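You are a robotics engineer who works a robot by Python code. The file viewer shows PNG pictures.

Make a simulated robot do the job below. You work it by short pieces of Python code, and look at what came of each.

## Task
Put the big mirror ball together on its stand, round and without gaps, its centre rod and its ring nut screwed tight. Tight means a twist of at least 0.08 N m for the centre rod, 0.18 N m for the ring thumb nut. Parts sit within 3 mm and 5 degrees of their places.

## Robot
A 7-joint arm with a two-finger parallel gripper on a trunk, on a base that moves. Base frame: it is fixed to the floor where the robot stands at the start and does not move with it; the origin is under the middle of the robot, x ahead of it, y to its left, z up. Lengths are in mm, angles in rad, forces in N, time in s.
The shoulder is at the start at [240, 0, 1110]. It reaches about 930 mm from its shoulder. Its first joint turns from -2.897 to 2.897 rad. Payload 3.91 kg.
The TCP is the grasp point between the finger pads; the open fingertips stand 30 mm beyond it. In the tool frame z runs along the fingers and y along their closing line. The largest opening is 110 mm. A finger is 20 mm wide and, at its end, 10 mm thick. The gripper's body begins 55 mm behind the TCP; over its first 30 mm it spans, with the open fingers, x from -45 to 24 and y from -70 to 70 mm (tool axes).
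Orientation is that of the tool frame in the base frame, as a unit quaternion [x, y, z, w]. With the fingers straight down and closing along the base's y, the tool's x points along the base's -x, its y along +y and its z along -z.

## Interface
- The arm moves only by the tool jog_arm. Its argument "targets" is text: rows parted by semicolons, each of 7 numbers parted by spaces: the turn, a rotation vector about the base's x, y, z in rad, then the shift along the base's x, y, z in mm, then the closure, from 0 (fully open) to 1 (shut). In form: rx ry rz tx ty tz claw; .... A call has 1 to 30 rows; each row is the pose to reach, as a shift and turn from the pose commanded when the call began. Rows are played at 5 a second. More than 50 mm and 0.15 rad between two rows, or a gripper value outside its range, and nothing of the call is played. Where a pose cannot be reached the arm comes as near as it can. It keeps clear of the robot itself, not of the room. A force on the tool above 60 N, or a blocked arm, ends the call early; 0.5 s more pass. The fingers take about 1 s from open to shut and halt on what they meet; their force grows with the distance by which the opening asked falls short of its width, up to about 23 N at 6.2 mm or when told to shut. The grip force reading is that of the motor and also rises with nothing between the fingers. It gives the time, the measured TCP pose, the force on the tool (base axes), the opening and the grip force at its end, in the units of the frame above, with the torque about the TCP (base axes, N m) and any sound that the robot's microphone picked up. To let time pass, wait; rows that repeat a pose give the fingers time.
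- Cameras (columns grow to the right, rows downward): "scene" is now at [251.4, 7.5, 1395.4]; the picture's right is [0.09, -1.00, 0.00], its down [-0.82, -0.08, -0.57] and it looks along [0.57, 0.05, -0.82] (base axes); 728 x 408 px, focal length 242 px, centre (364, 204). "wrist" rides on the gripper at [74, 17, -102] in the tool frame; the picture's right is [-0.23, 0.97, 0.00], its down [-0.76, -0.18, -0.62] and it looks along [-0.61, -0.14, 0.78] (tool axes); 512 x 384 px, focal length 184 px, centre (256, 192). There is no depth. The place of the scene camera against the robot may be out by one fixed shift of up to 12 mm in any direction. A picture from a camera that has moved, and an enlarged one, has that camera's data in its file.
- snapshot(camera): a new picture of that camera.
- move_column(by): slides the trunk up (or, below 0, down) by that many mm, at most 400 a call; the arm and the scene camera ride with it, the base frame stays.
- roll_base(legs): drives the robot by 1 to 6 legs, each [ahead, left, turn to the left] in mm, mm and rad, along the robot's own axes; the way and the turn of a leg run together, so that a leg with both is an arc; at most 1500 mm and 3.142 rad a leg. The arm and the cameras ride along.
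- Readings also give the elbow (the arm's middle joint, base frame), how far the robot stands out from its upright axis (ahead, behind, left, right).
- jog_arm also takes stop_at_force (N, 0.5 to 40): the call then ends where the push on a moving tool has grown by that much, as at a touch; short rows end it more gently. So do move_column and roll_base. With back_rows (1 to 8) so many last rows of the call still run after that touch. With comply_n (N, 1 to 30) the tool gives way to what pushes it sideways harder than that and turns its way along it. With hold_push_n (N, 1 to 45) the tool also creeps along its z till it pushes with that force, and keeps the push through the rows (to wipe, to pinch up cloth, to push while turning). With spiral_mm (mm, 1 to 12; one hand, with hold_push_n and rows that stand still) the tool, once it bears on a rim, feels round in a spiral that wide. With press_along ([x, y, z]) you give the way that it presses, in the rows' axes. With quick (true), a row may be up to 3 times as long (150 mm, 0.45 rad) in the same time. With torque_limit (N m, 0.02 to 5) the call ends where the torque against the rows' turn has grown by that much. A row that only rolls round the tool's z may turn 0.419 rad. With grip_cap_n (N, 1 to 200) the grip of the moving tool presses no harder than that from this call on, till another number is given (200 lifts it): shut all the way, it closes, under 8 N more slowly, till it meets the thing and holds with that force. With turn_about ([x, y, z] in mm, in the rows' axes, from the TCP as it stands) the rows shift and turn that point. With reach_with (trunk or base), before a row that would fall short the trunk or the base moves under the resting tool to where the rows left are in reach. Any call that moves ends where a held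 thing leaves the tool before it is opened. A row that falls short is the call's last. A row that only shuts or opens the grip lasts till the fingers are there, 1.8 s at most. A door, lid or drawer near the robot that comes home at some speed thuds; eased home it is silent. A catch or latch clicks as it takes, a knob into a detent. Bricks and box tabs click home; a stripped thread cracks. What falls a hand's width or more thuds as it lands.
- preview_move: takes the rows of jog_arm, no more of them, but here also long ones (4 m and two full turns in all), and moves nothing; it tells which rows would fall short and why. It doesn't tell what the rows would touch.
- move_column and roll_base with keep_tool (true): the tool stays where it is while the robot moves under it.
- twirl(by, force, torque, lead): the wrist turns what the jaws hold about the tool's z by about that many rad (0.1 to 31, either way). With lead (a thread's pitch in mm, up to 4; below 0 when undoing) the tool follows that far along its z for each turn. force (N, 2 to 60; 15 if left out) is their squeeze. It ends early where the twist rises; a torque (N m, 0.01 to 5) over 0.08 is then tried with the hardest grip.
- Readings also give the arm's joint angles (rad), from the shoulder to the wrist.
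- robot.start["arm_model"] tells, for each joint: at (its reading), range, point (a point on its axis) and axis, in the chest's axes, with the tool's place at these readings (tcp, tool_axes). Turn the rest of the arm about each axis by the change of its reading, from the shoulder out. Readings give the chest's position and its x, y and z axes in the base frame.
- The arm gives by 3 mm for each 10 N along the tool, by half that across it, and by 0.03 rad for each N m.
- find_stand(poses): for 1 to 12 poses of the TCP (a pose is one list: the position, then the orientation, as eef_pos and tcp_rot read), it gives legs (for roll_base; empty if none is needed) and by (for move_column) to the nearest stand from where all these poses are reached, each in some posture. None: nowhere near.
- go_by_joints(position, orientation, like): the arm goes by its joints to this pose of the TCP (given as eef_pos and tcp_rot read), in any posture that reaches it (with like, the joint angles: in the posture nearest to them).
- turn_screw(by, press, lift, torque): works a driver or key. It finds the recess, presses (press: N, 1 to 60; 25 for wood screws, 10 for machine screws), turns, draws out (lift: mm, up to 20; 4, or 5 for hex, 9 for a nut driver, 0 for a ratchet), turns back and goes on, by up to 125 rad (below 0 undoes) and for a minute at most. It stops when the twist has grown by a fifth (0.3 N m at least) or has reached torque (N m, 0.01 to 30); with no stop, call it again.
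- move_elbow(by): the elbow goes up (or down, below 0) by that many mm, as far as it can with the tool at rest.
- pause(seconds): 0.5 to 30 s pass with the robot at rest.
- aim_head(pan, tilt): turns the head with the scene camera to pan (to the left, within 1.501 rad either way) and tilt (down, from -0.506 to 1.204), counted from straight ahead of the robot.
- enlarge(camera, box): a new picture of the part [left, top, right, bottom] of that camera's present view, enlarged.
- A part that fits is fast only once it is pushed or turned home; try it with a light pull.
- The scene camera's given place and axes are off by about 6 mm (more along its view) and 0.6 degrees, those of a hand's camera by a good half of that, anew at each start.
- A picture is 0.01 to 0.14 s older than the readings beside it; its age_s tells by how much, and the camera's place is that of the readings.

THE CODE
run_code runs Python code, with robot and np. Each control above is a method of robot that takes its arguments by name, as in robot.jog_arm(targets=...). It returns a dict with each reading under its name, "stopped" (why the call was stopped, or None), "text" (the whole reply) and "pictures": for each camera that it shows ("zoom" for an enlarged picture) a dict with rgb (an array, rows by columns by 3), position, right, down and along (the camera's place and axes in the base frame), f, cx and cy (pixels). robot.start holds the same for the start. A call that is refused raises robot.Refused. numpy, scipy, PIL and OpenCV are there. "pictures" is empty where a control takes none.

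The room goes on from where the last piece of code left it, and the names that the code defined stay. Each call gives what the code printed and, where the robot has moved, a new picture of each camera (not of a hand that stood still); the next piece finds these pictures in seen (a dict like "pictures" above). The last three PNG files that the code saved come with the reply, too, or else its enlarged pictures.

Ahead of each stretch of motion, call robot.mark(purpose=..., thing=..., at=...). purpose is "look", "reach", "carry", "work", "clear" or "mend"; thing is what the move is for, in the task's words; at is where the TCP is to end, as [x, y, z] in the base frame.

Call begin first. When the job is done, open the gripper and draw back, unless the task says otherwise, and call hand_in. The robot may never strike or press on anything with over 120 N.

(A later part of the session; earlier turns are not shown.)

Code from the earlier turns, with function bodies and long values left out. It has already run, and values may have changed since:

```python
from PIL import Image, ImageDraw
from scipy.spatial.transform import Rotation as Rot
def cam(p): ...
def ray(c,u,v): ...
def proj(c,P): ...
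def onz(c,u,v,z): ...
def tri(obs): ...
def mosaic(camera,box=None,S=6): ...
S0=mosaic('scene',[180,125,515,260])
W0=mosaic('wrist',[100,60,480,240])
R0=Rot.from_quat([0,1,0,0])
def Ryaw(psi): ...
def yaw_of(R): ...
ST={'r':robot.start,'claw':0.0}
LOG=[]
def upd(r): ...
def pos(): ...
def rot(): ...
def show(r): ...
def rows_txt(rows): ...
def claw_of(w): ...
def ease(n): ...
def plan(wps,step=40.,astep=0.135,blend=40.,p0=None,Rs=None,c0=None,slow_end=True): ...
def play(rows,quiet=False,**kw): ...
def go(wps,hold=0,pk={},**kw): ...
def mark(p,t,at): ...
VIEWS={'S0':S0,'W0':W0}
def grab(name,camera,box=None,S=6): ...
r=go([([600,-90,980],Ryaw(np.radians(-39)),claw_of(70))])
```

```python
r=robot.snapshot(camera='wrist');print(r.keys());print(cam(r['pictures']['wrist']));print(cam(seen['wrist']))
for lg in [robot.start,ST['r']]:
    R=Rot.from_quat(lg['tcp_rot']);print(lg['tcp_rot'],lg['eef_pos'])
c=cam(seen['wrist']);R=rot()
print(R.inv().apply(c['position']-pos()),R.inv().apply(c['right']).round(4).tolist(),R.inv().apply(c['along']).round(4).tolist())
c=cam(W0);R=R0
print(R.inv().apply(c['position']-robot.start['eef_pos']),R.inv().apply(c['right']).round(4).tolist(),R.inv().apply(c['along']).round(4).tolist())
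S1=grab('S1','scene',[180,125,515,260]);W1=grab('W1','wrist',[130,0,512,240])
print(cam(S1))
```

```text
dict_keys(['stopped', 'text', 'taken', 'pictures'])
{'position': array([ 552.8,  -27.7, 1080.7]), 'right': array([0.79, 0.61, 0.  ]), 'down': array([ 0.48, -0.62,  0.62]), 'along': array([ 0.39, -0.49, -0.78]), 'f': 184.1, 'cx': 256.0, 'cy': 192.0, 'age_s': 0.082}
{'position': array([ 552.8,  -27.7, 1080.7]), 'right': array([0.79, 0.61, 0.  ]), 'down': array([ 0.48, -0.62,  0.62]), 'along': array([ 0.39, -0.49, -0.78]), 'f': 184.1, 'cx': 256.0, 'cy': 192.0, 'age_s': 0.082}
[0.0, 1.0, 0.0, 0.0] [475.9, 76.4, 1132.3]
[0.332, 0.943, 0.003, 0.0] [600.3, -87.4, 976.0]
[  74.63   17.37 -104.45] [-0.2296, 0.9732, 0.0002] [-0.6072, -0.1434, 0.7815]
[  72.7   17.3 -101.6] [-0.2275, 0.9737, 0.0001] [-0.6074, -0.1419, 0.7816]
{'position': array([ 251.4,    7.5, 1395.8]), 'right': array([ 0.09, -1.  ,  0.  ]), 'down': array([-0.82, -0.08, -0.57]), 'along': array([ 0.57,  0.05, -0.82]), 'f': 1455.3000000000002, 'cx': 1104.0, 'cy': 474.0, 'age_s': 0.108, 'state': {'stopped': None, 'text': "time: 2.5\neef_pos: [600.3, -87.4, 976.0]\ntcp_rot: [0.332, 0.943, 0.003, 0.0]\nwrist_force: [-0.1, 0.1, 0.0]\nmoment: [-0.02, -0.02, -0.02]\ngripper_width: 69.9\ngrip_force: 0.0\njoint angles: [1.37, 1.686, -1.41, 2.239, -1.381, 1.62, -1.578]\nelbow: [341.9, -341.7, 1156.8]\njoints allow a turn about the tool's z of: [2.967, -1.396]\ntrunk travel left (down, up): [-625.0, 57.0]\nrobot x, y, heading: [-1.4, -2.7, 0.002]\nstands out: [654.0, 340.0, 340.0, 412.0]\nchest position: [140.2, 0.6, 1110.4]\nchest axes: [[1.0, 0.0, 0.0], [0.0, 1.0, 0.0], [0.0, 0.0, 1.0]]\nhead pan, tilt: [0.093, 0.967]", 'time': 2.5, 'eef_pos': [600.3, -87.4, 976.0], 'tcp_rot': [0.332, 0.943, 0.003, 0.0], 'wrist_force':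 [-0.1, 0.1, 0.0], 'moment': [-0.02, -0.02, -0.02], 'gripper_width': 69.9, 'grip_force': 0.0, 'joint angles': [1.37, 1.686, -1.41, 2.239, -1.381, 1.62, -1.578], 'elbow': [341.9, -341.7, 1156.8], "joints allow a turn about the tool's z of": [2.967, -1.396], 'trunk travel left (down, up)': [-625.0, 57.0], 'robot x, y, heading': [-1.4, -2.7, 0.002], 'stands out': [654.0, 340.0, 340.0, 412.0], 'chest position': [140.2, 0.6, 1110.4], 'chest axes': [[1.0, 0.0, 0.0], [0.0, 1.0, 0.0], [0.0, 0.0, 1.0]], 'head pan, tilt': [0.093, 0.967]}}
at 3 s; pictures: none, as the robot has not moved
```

View /workdir/runs/start0/S1.png

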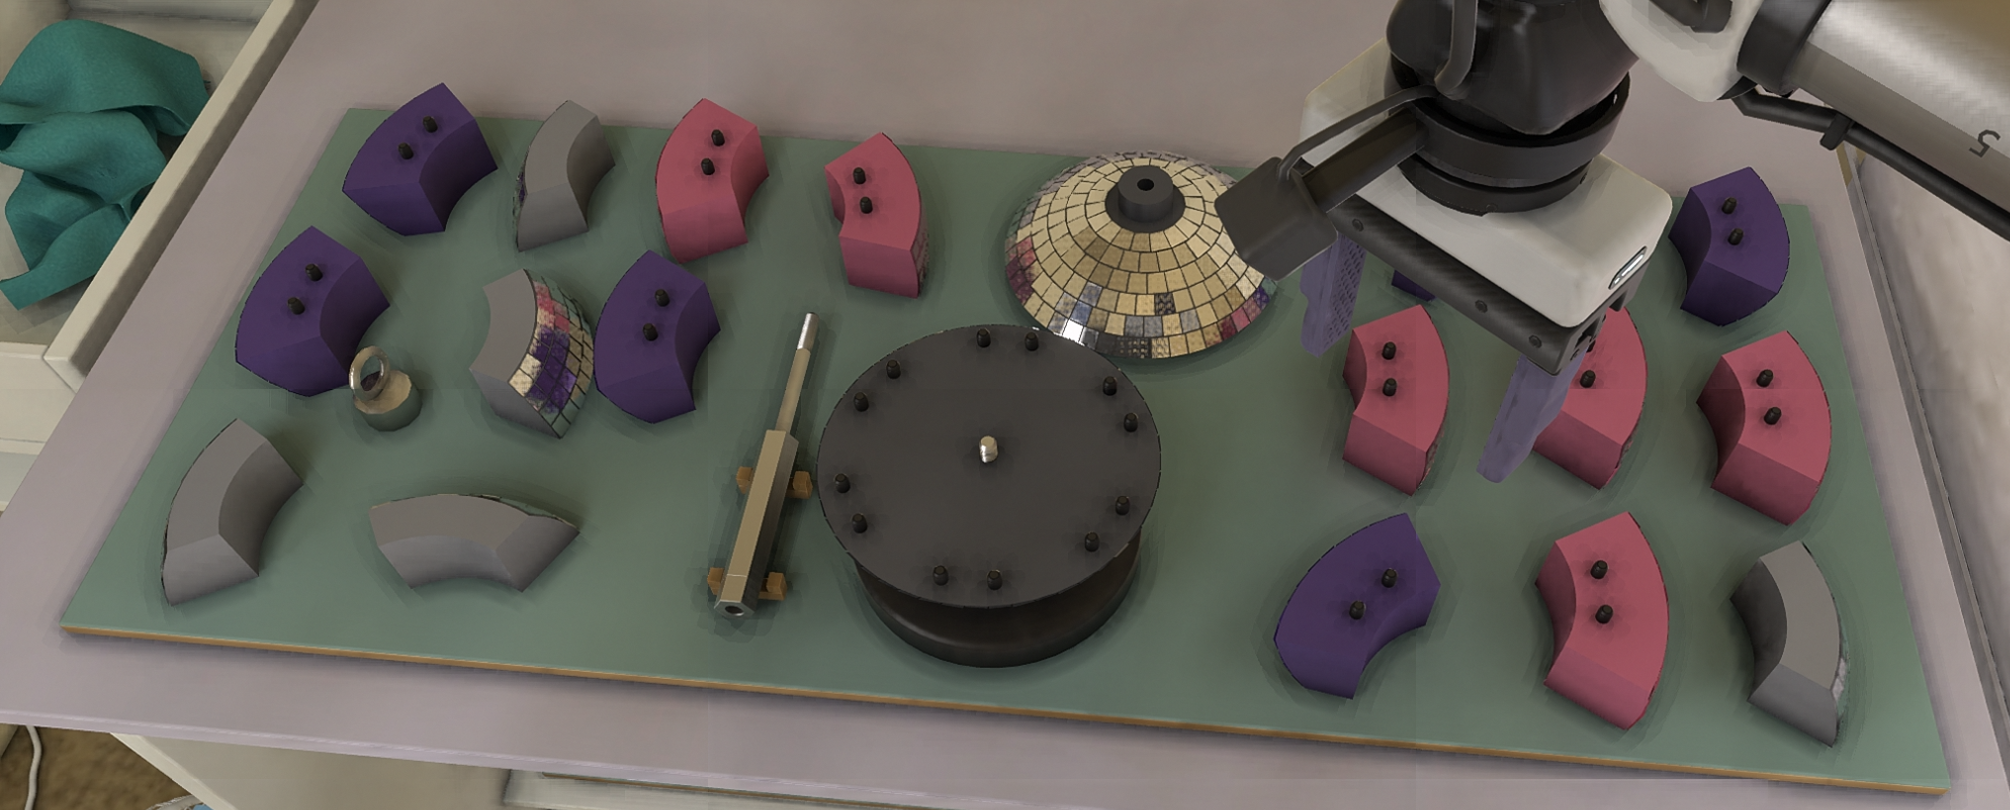

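View /workdir/runs/start0/W1.png

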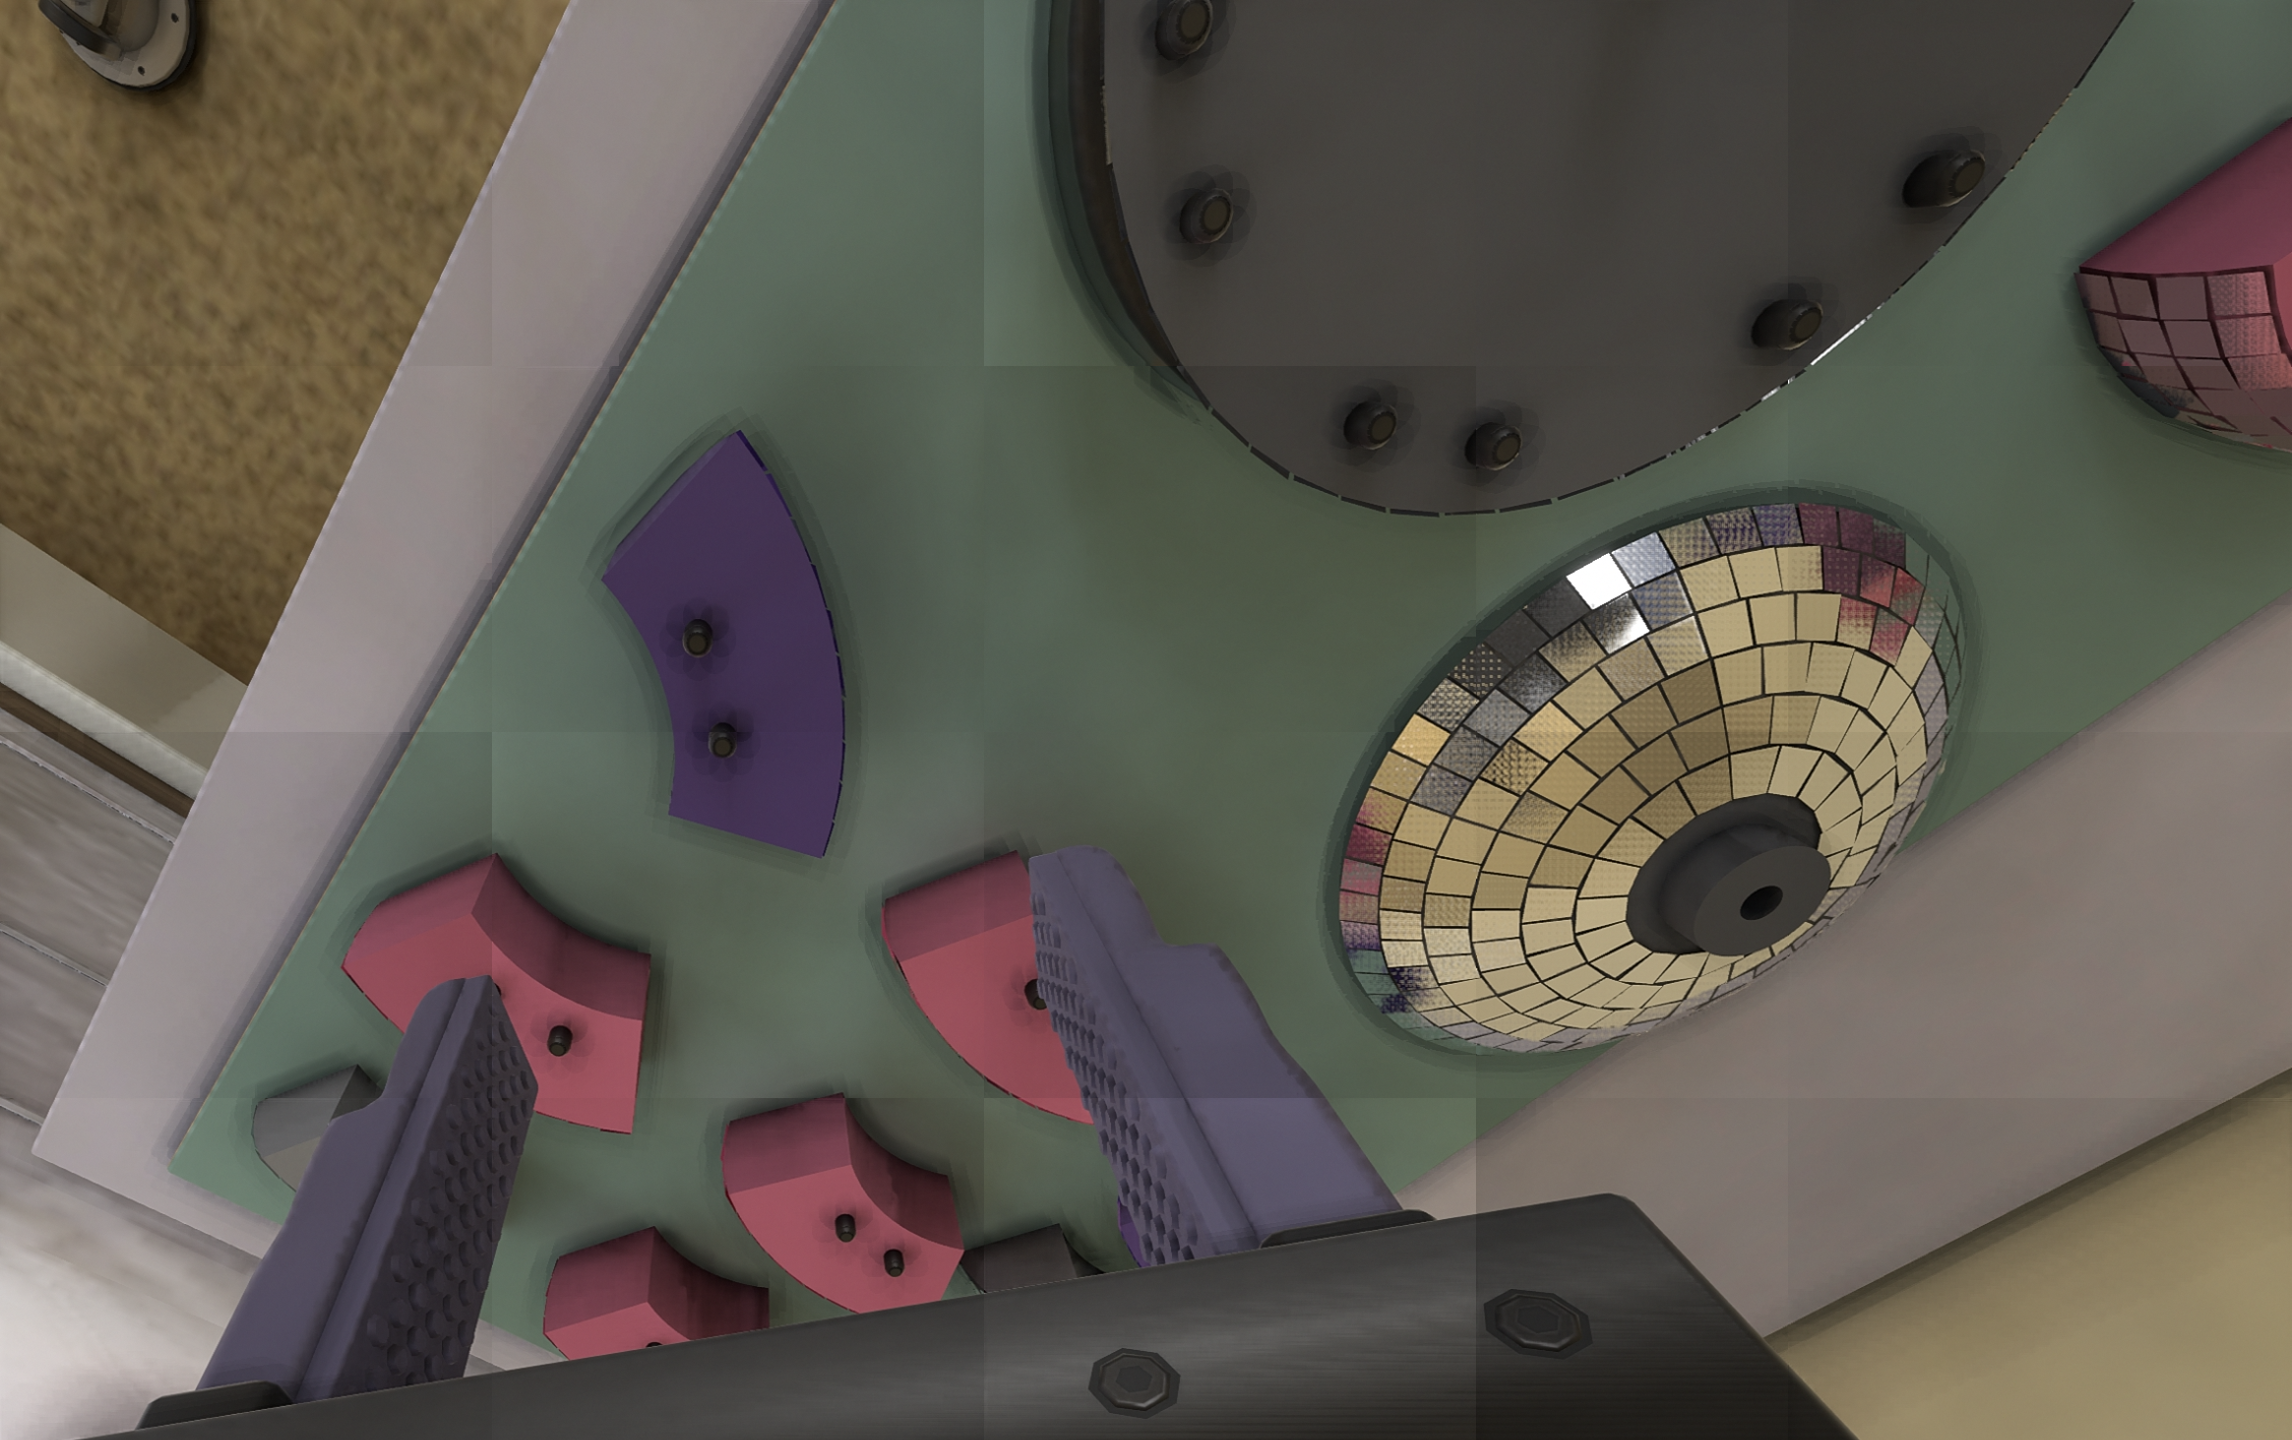

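```python
pts={'purA+o':[(S1,1274,634),(W1,740,430)],'purA-o':[(S1,1407,514),(W1,822,857),(W0,623,690)],
'purA-i':[(S1,1440,582),(W1,670,815),(W0,557,626)],
'purApeg+':[(S1,1356,605),(W0,618,575),(W1,697,644)],'purApeg-':[(S1,1390,573),(W0,603,620),(W1,722,748)],
'pinkBpeg':[(S1,1600,564),(W0,416,689),(W1,560,1044)],
'matNR':[(S1,1947,786),(W0,56,570),(W1,168,1166)],
'pegNR1':[(S1,1091,537),(W0,898,560),(W1,1190,20)],'pegNR2':[(S1,1122,500),(W0,882,612),(W1,1215,215)],
'pegFR1':[(S1,1131,418),(W0,910,707),(W1,1380,427)],'pegFR2':[(S1,1110,381),(W0,948,740),(W1,1506,447)],
'pegF2':[(S1,1031,337),(W0,1049,765),(W1,1806,323)],'pegF1':[(S1,983,334),(W0,1104,755),(W1,1970,175)],
'caphole':[(S1,1146,184),(W0,1002,948),(W1,1761,902)],
}
for k,o in pts.items():
    P,e=tri(o); ow=[a for a in o if a[0] is not S1]
    print(k,P,np.round(e,1), tri(ow) if len(ow)>1 else '')
```

```text
purA+o [565.86 -43.44 823.36] [4. 4.] 
purA-o [ 633.01 -101.31  827.25] [2.1 2.6 0.7] (array([ 637.86, -106.56,  816.54]), [np.float64(0.735639892196103), np.float64(0.7356398921960596)])
purA-i [ 597.73 -115.58  826.58] [2.4 2.7 1.3] (array([ 601.34, -121.59,  815.52]), [np.float64(0.5466399268433854), np.float64(0.5466399268434952)])
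purApeg+ [580.03 -78.95 830.27] [4.2 1.6 4. ] (array([583.18, -84.88, 818.43]), [np.float64(0.6761506877762474), np.float64(0.6761506877762332)])
purApeg- [597.03 -93.11 831.95] [3.2 1.4 3.6] (array([601.14, -99.41, 819.3 ]), [np.float64(0.7874772422617008), np.float64(0.7874772422616118)])
pinkBpeg [ 609.94 -185.04  832.23] [0.8 1.4 1.1] (array([ 613.16, -191.46,  823.18]), [np.float64(0.3018873106388994), np.float64(0.30188731063901275)])
matNR [ 540.7  -346.49  779.53] [1.  1.5 1. ] (array([ 541.52, -352.85,  773.96]), [np.float64(0.5525664492503222), np.float64(0.5525664492503777)])
pegNR1 [585.95  38.3  856.31] [6.2 1.9 4.4] (array([586.27,  35.5 , 852.35]), [np.float64(0.8619374154944222), np.float64(0.8619374154943217)])
pegNR2 [605.89  26.71 857.11] [6.  1.9 4.2] (array([606.82,  23.98, 852.01]), [np.float64(0.6141241855313828), np.float64(0.614124185531401)])
pegFR1 [651.19  26.55 857.09] [5.9 1.8 4.1] (array([652.72,  23.89, 851.96]), [np.float64(0.6403365422831225), np.float64(0.640336542283271)])
pegFR2 [671.68  38.22 856.52] [6.1 2.1 4. ] (array([672.68,  35.7 , 852.29]), [np.float64(0.5568252183318422), np.float64(0.5568252183319923)])
pegF2 [696.64  78.41 853.66] [6.6 3.  3.7] (array([695.35,  75.44, 852.67]), [np.float64(0.547858230173455), np.float64(0.5478582301733039)])
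pegF1 [698.   102.48 851.84] [6.2 3.1 3.2] (array([696.  ,  99.38, 851.96]), [np.float64(0.4990360861448947), np.float64(0.4990360861449999)])
caphole [827.94  32.92 830.67] [6.5 2.7 4.1] (array([826.6 ,  30.39, 829.11]), [np.float64(1.248759392794131), np.float64(1.2487593927939291)])
at 3 s; pictures: none, as the robot has not moved
```

```python
src=r'''
import numpy as np, cv2
from scipy.spatial.transform import Rotation as Rot
from scipy.optimize import least_squares
from scipy.ndimage import map_coordinates
# geometry dict G; object = dict(kind, pose=[x,y,z,yaw,rx,ry])
def seg_dims(G,k):
    return G[k+'_ri'],G[k+'_rb'],G[k+'_rt'],G[k+'_h']
def rout(G,k,z):
    ri,rb,rt,h=seg_dims(G,k)
    z0=(rb**2-rt**2-h**2)/(2*h)   # bottom's height over the sphere centre
    return np.sqrt(np.maximum(rb**2+z0**2-(z0+z)**2,1))
def cyl(r,a,z):
    r,a,z=np.broadcast_arrays(r,a,z); return np.stack([r*np.cos(a),r*np.sin(a),z],-1)
def half(G,r): return np.pi/6-G['gap']/r
def peg_curves(G,c,camL,out):
    x,y,z=c; rp=G['peg_r']; hp=G['peg_h']; hc=G['peg_hc']; rt=G['peg_rt']
    a0=np.arctan2(camL[1]-y,camL[0]-x); C=np.array([x,y,z])
    out.append((lambda t:C+cyl(rp,a0+(t-.5)*2.4,0),4,'pegb'))
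    for s in(-1,1): out.append((lambda t,s=s:C+cyl(rp,a0+s*np.pi/2,t*hc),2,'pegs'))
    out.append((lambda t:C+cyl(rt,a0+np.pi+(t-.5)*1.4,hp),2,'pegt'))
def curves(G,o,camL):
    k=o['kind'];out=[]
    if k in('pur','pink','grey'):
        ri,rb,rt,h=seg_dims(G,k)
        out.append((lambda t:cyl(ri,(2*t-1)*half(G,ri),h),12,'ti'))
        out.append((lambda t:cyl(ri,(2*t-1)*half(G,ri),0),8,'bi'))
        out.append((lambda t:cyl(rt+G['tile'],(2*t-1)*half(G,rt),h),14,'to'))
        if k=='grey': out.append((lambda t:cyl(rb+G['tile'],(2*t-1)*half(G,rb),0),8,'bo'))
        for s in(-1,1):
            out.append((lambda t,s=s:cyl(ri+t*(rt-ri),s*half(G,ri+t*(rt-ri)),h),9,'te'))
            out.append((lambda t,s=s:cyl(ri+t*(rb-ri),s*half(G,ri+t*(rb-ri)),0),7,'be'))
            out.append((lambda t,s=s:cyl(ri,s*half(G,ri),t*h),7,'vi'))
            out.append((lambda t,s=s:cyl(rout(G,k,t*h)+G['tile2'],s*half(G,rout(G,k,t*h)),t*h),7,'vo'))
            if k!='grey': peg_curves(G,cyl(G[k+'_pr'],s*G[k+'_pa'],h),camL,out)
    elif k=='stand':
        out.append((lambda t:cyl(G['plate_r'],t*2*np.pi,0),90,'rim'))
        for i in range(6):
            for s in(-1,1): peg_curves(G,cyl(G['st_pr'],i*np.pi/3+s*G['st_pa'],0),camL,out)
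    elif k=='mat':
        a,b=G['mat_a'],G['mat_b']
        Q=np.array([[-a,-b,0],[a,-b,0],[a,b,0],[-a,b,0],[-a,-b,0]])
        for i in range(4): out.append((lambda t,i=i:Q[i]+t[:,None]*(Q[i+1]-Q[i]),30,'mat'))
    elif k=='cap':
        out.append((lambda t:cyl(G['cap_hr'],t*2*np.pi,G['cap_h']),16,'hole'))
        out.append((lambda t:cyl(G['cap_br'],t*2*np.pi,G['cap_h']),24,'boss'))
        out.append((lambda t:cyl(G['cap_r'],t*2*np.pi,0),50,'caprim'))
    return out
def samples(G,o,camL,tang=False):
    P=[];T=[];N=[]
    for f,n,name in curves(G,o,camL):
        t=(np.arange(n)+.5)/n
        if name in('te','be','vi','vo'): t=0.08+0.84*t
        P.append(f(t))
        if tang: T.append(f(t+1e-3));N+=[name]*n
    return (np.concatenate(P),np.concatenate(T),np.array(N)) if tang else np.concatenate(P)
def oR(p): return (Rot.from_rotvec([p[4],p[5],0])*Rot.from_rotvec([0,0,p[3]])).as_matrix()
def inside(G,o,P,m=0.4):
    p=o['pose'];k=o['kind']; L=(P-p[:3])@oR(p); r=np.hypot(L[...,0],L[...,1]); z=L[...,2]
    if k in('pur','pink','grey'):
        ri,rb,rt,h=seg_dims(G,k); a=np.abs(np.arctan2(L[...,1],L[...,0]))
        ins=(z>m)&(z<h-m)&(r>ri+m)&(r<rout(G,k,np.clip(z,0,h))-m)&(a<np.pi/6-(G['gap']+m)/np.maximum(r,1))
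        if k!='grey':
            c=cyl(G[k+'_pr'],G[k+'_pa'],0)
            ins|=(z>h)&(z<h+G['peg_hc'])&(np.hypot(L[...,0]-c[0],np.abs(L[...,1])-c[1])<G['peg_r']-1)
        return ins
    if k=='stand': return (z<-m)&(z>-75)&(r<np.where(z>-8,G['plate_r']-m+z*0.75,70))
    if k=='cap': return (z>m)&((r**2+(z+60)**2<(99)**2)|((r<G['cap_br']-m)&(z<G['cap_h']-m)))
    return np.zeros(P.shape[:-1],bool)
def grip_inside(T,w,P,scene=False):
    L=(P-T[0])@T[1]; x,y,z=L[...,0],np.abs(L[...,1]),L[...,2]
    f=(np.abs(x)<13)&(y>w/2-2.5)&(y<w/2+np.where(z>5,15,25))&(z<33)&(z>-60)
    b=(x>-48)&(x<27)&(y<73)&(z<-52)&(z>-130)
    if scene:
        b|=(np.linalg.norm(L-np.array([84,17,-115]),axis=-1)<48)|((np.hypot(x,y)<75)&(z<-90)&(z>-330))
    return f|b
def camR(c): return np.stack([c['right'],c['down'],c['along']],1)
def campose(c,d):
    R=camR(c); U,_,Vt=np.linalg.svd(R); R=U@Vt
    return c['position']+d[:3], Rot.from_rotvec(d[3:]).as_matrix()@R
def pr(c,cp,P):
    L=(P-cp[0])@cp[1]
    return np.stack([c['cx']+c['f']*L[...,0]/L[...,2],c['cy']+c['f']*L[...,1]/L[...,2]],-1),L[...,2]
def visible(G,objs,c,cp,P):
    d=cp[0]-P; D=np.linalg.norm(d,axis=1); d/=D[:,None]
    s=np.concatenate([np.arange(1,20,1.),np.arange(20,200,2.5)])
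    Q=P[:,None]+d[:,None]*s[None,:,None]; ok=s[None]<D[:,None]-5
    occ=np.zeros(len(P),bool)
    for o in objs.values():
        if o['kind']=='mat' or np.linalg.norm(o['pose'][:2]-P[:,:2].mean(0))>420: continue
        occ|=(inside(G,o,Q)&ok).any(1)
    s=np.linspace(0.0,0.97,220); Q=P[:,None]+d[:,None]*(s[None]*D[:,None])[...,None]
    st=c['state']; Rt=Rot.from_quat(st['tcp_rot']).as_matrix(); sc=c['f']/c.get('S',6)>200
    T=(np.array(st['eef_pos']) if sc else c['position']-Rt@np.array([74,17,-102.]),Rt)
    occ|=grip_inside(T,st['gripper_width'],Q,sc).any(1)
    return ~occ
def prep(c):
    if 'lab' not in c:
        im=np.sqrt(c['rgb'].astype(np.float32)/255.)*255
        c['lab']=cv2.GaussianBlur(im,(0,0),1.0)
    return c['lab']
def match(G,objs,name,c,cp,k,thr=1.2,skip=()):
    o=objs[name];p=o['pose'];R=oR(p);camL=(cp[0]-p[:3])@R
    L,T,N=samples(G,o,camL,True);P=L@R.T+p[:3];T=T@R.T+p[:3]
    u,z=pr(c,cp,P);ut,_=pr(c,cp,T);t=ut-u;t/=np.linalg.norm(t,axis=1)[:,None]+1e-12;n=np.stack([-t[:,1],t[:,0]],1)
    im=prep(c);H,W=im.shape[:2]
    ok=(z>20)&(u[:,0]>k+3)&(u[:,0]<W-k-3)&(u[:,1]>k+3)&(u[:,1]<H-k-3)&~np.isin(N,skip)
    if ok.any(): ok[ok]=visible(G,objs,c,cp,P[ok])
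    idx=np.where(ok)[0]
    if len(idx)==0: return None
    s=np.arange(-k-1,k+1.01,0.5);w=np.array([-2,-1,0,1,2.])
    X=u[idx,None,None]+n[idx,None,None]*s[None,:,None,None]+t[idx,None,None]*w[None,None,:,None]-0.5
    V=np.stack([map_coordinates(im[...,j],[X[...,1],X[...,0]],order=1,mode='nearest').mean(2) for j in range(3)],-1)
    g=np.linalg.norm(V[:,2:]-V[:,:-2],axis=-1);s2=s[1:-1]
    pk=(g[:,1:-1]>=g[:,:-2])&(g[:,1:-1]>=g[:,2:]); sc=np.where(pk,g[:,1:-1]*np.exp(-0.5*(s2[1:-1]/(0.8*k))**2),0)
    j=sc.argmax(1)+1;a=np.arange(len(idx));g0,g1,g2=g[a,j-1],g[a,j],g[a,j+1]
    off=s2[j]+0.5*0.5*(g0-g2)/np.minimum(g0-2*g1+g2,-1e-6)
    good=(g1>thr)&(sc.max(1)>0)
    return dict(name=name,idx=idx[good],m=(u[idx]+n[idx]*off[:,None])[good],n=n[idx][good],camL=camL,N=N[idx][good],u=u[idx],off=off[good])
def resid(G,o,c,cp,M):
    p=o['pose'];P=samples(G,o,M['camL'])[M['idx']]@oR(p).T+p[:3]
    return ((pr(c,cp,P)[0]-M['m'])*M['n']).sum(1)
def overlay(G,objs,c,cp,names=None,col=(0,255,0)):
    im=c['rgb'].copy()
    for nm,o in objs.items():
        if names is not None and nm not in names: continue
        p=o['pose'];R=oR(p);P=samples(G,o,(cp[0]-p[:3])@R)@R.T+p[:3]
        u,z=pr(c,cp,P);v=visible(G,objs,c,cp,P)&(z>20)
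        for q in u[v]:
            if abs(q).max()<1e4: cv2.circle(im,(int((q[0]-.5)*8),int((q[1]-.5)*8)),12,col,-1,cv2.LINE_AA,3)
    return im
def gn(x0,blocks,steps,iters=6,scale=1.0):
    """blocks: list of (fun(x), indices, robust)"""
    x=x0.copy()
    for it in range(iters):
        H=np.zeros((len(x),len(x)));b=np.zeros(len(x))
        for f,ix,rob in blocks:
            r=f(x)
            if len(r)==0 or len(ix)==0: continue
            J=np.zeros((len(r),len(ix)))
            for a,i in enumerate(ix):
                y=x.copy();y[i]+=steps[i];J[:,a]=(f(y)-r)/steps[i]
            for sub in range(1):
                w=1/(1+(r/scale)**2)/max(scale,1)**2 if rob else np.ones(len(r))
            H[np.ix_(ix,ix)]+=J.T@(J*w[:,None]);b[ix]+=J.T@(w*r)
        x-=np.linalg.solve(H+1e-9*np.eye(len(x)),b)
    return x,H
'''
open('vis.py','w').write(src);exec(src)
G=dict(gap=0.3,tile=0.3,tile2=0.0,peg_r=3.,peg_h=8.,peg_hc=5.5,peg_rt=2.,plate_r=80.,st_pr=68.,st_pa=np.radians(10),mat_a=185.,mat_b=440.,cap_hr=4.2,cap_br=15.,cap_h=55.,cap_r=80.,
 pur_ri=58.,pur_rb=80.,pur_rt=98.,pur_h=40.,pur_pr=68.,pur_pa=np.radians(10),
 pink_ri=58.,pink_rb=98.,pink_rt=98.,pink_h=40.,pink_pr=68.,pink_pa=np.radians(10),
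 grey_ri=58.,grey_rb=98.,grey_rt=80.,grey_h=40.)
# scene camera correction from the wrist-triangulated points
ref=[((1091,537),[586.27,35.5,852.35]),((1122,500),[606.82,23.98,852.01]),((1131,418),[652.72,23.89,851.96]),((1110,381),[672.68,35.7,852.29]),((1031,337),[695.35,75.44,852.67]),((983,334),[696,99.38,851.96]),((1146,184),[826.6,30.39,829.11]),((1947,786),[541.52,-352.85,773.96]),((1600,564),[613.16,-191.46,823.18]),((1356,605),[583.18,-84.88,818.43]),((62,626),onz(W0,2251,36,774)),((348,108),onz(W0,1926,820,774))]
f=lambda d:np.concatenate([(pr(S1,campose(S1,d),np.array([a[1] for a in ref]))[0]-np.array([a[0] for a in ref])).ravel()/2,d[:3]/8,d[3:]/0.012])
s=least_squares(f,np.zeros(6));dS=s.x;print(dS*[1,1,1,57.3,57.3,57.3],s.fun)
def onz2(c,cp,u,v,z):
    d=cp[1]@np.array([(u-c['cx'])/c['f'],(v-c['cy'])/c['f'],1]);return cp[0]+d*(z-cp[0][2])/d[2]
cpS=campose(S1,dS)
for a in [(1274,634),(1407,514),(1440,582),(1355,667)]: print(onz2(S1,cpS,*a,814))
for a in [(740,430),(822,857),(670,815),(602,578)]: print(onz(W1,*a,814))
for a in [(810,314),(732,609)]: print(onz2(S1,cpS,*a,790))
```

```text
[ 3.89 -9.39 -5.82  0.    0.32  0.21] [ 0.32  0.51  0.12  0.57  0.12  0.01 -0.15  0.24  0.13  0.2  -0.57 -0.17 -0.04  0.16  0.25 -0.27 -1.5  -0.92  1.52  0.26 -0.35 -0.63  0.29  0.01  0.49 -1.17
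 -0.73  0.01  0.46  0.3 ]
[567.58 -47.76 814.  ]
[ 637.16 -108.12  814.  ]
[ 601.51 -122.3   814.  ]
[554.61 -83.66 814.  ]
[566.31 -48.22 814.  ]
[ 638.25 -107.93  814.  ]
[ 601.39 -122.64  814.  ]
[559.05 -88.26 814.  ]
[751.58 205.32 790.  ]
[569.68 203.98 790.  ]
at 3 s; pictures: none, as the robot has not moved
```

```python
ZM=774.
def init2(kind,a,b,side,z,r,ang):
    A=onz2(S1,cpS,*a,z)[:2];B=onz2(S1,cpS,*b,z)[:2];m=(A+B)/2;t=(B-A)/np.linalg.norm(B-A);n=np.array([-t[1],t[0]])
    if n@np.array(side)<0:n=-n   # n: towards the concave side
    c=m+n*r*np.cos(ang)
    return dict(kind=kind,pose=np.array([c[0],c[1],ZM,np.arctan2(-n[1],-n[0]),0,0])),np.linalg.norm(B-A)
L_,R_,N_=(0,1),(0,-1),(-1,0)
OB={}
for nm,k,a,b,s in [('pA','pur',(1356,605),(1390,573),R_),('pB','pur',(1433,177),(1435,208),L_),('pC','pur',(1729,201),(1735,232),L_),('pD','pur',(661,294),(649,328),R_),('pE','pur',(312,267),(295,301),R_),('pF','pur',(429,120),(404,147),R_),
 ('kA','pink',(1600,564),(1604,609),L_),('kB','pink',(1388,346),(1389,382),L_),('kC','pink',(1588,338),(1588,374),L_),('kD','pink',(1766,373),(1773,411),L_),('kE','pink',(859,172),(866,201),L_),('kF','pink',(716,133),(707,162),R_)]:
    OB[nm],d=init2(k,a,b,s,821,68,np.radians(10));print(nm,OB[nm]['pose'],d)
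for nm,a,b,s in [('gA',(1759,565),(1776,669),L_),('gB',(1520,177),(1530,245),L_),('gC',(265,442),(219,535),R_),('gD',(392,538),(494,547),N_),('gE',(484,288),(481,369),L_),('gF',(597,113),(571,195),R_)]:
    OB[nm],d=init2('grey',a,b,s,814,58,np.radians(30));print(nm,OB[nm]['pose'],d)
Pp=np.array([a[1] for a in ref[:6]])[:,:2]
s=least_squares(lambda x:np.linalg.norm(Pp-x[:2],axis=1)-x[2],[630,90,68]);print(s.x,np.degrees(np.arctan2(*(Pp-s.x[:2]).T[::-1])))
OB['stand']=dict(kind='stand',pose=np.array([s.x[0],s.x[1],844,np.radians(0),0,0]))
cs=[onz2(S1,cpS,*a,ZM)[:2] for a in [(62,626),(348,108),(1809,205),(1947,786)]];print(cs)
OB['mat']=dict(kind='mat',pose=np.array([*np.mean(cs,0),ZM,0,0,0]))
G['mat_a']=(cs[1][0]+cs[2][0]-cs[0][0]-cs[3][0])/4;G['mat_b']=(cs[0][1]+cs[1][1]-cs[2][1]-cs[3][1])/4
OB['cap']=dict(kind='cap',pose=np.array([826.6,30.4,ZM,0,0,0]))
DV={'S0':dS.copy(),'S1':dS.copy(),'W0':np.zeros(6),'W1':np.zeros(6)}
Image.fromarray(overlay(G,OB,S1,cpS)).save('o1.png');Image.fromarray(overlay(G,OB,W1,campose(W1,DV['W1']))).save('o2.png')
```

```text
pA [ 547.49 -141.85  774.      0.87    0.      0.  ] 23.676286475448883
pB [842.66 -58.99 774.    -1.56   0.     0.  ] 23.640025052529857
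pC [ 841.08 -217.99  774.     -1.58    0.      0.  ] 23.079174740412274
pD [720.5  207.16 774.     1.57   0.     0.  ] 22.94170271114796
pE [723.14 394.04 774.     1.6    0.     0.  ] 23.533385467263745
pF [818.49 378.43 774.     1.31   0.     0.  ] 23.407156997281056
kA [ 603.29 -126.27  774.     -1.59    0.      0.  ] 23.41085621227792
kB [720.76 -32.59 774.    -1.56   0.     0.  ] 23.01178647933119
kC [ 741.87 -132.39  774.     -1.66    0.      0.  ] 23.50316128938153
kD [ 722.37 -218.92  774.     -1.59    0.      0.  ] 23.680646527795243
kE [795.31 247.87 774.    -1.22   0.     0.  ] 22.96930677445227
kF [842.74 207.89 774.     1.6    0.     0.  ] 23.212192989051236
gA [ 598.68 -217.78  774.     -1.59    0.      0.  ] 53.31541790423098
gB [ 839.75 -126.3   774.     -1.53    0.      0.  ] 51.383731428155905
gC [600.55 393.37 774.     1.59   0.     0.  ] 53.4107477926194
gD [528.65 338.06 774.    -0.01   0.     0.  ] 48.878727957140676
gE [691.64 410.79 774.    -1.27   0.     0.  ] 55.34896210219669
gF [840.34 298.48 774.     1.64   0.     0.  ] 65.87798827247698
[629.36  87.42  67.45] [-129.69 -109.56  -69.81  -50.05  -10.29   10.18]
[array([538.53, 526.46]), array([901.95, 530.24]), array([ 902.59, -354.6 ]), array([ 541.21, -352.54])]
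at 3 s; pictures: none, as the robot has not moved
```

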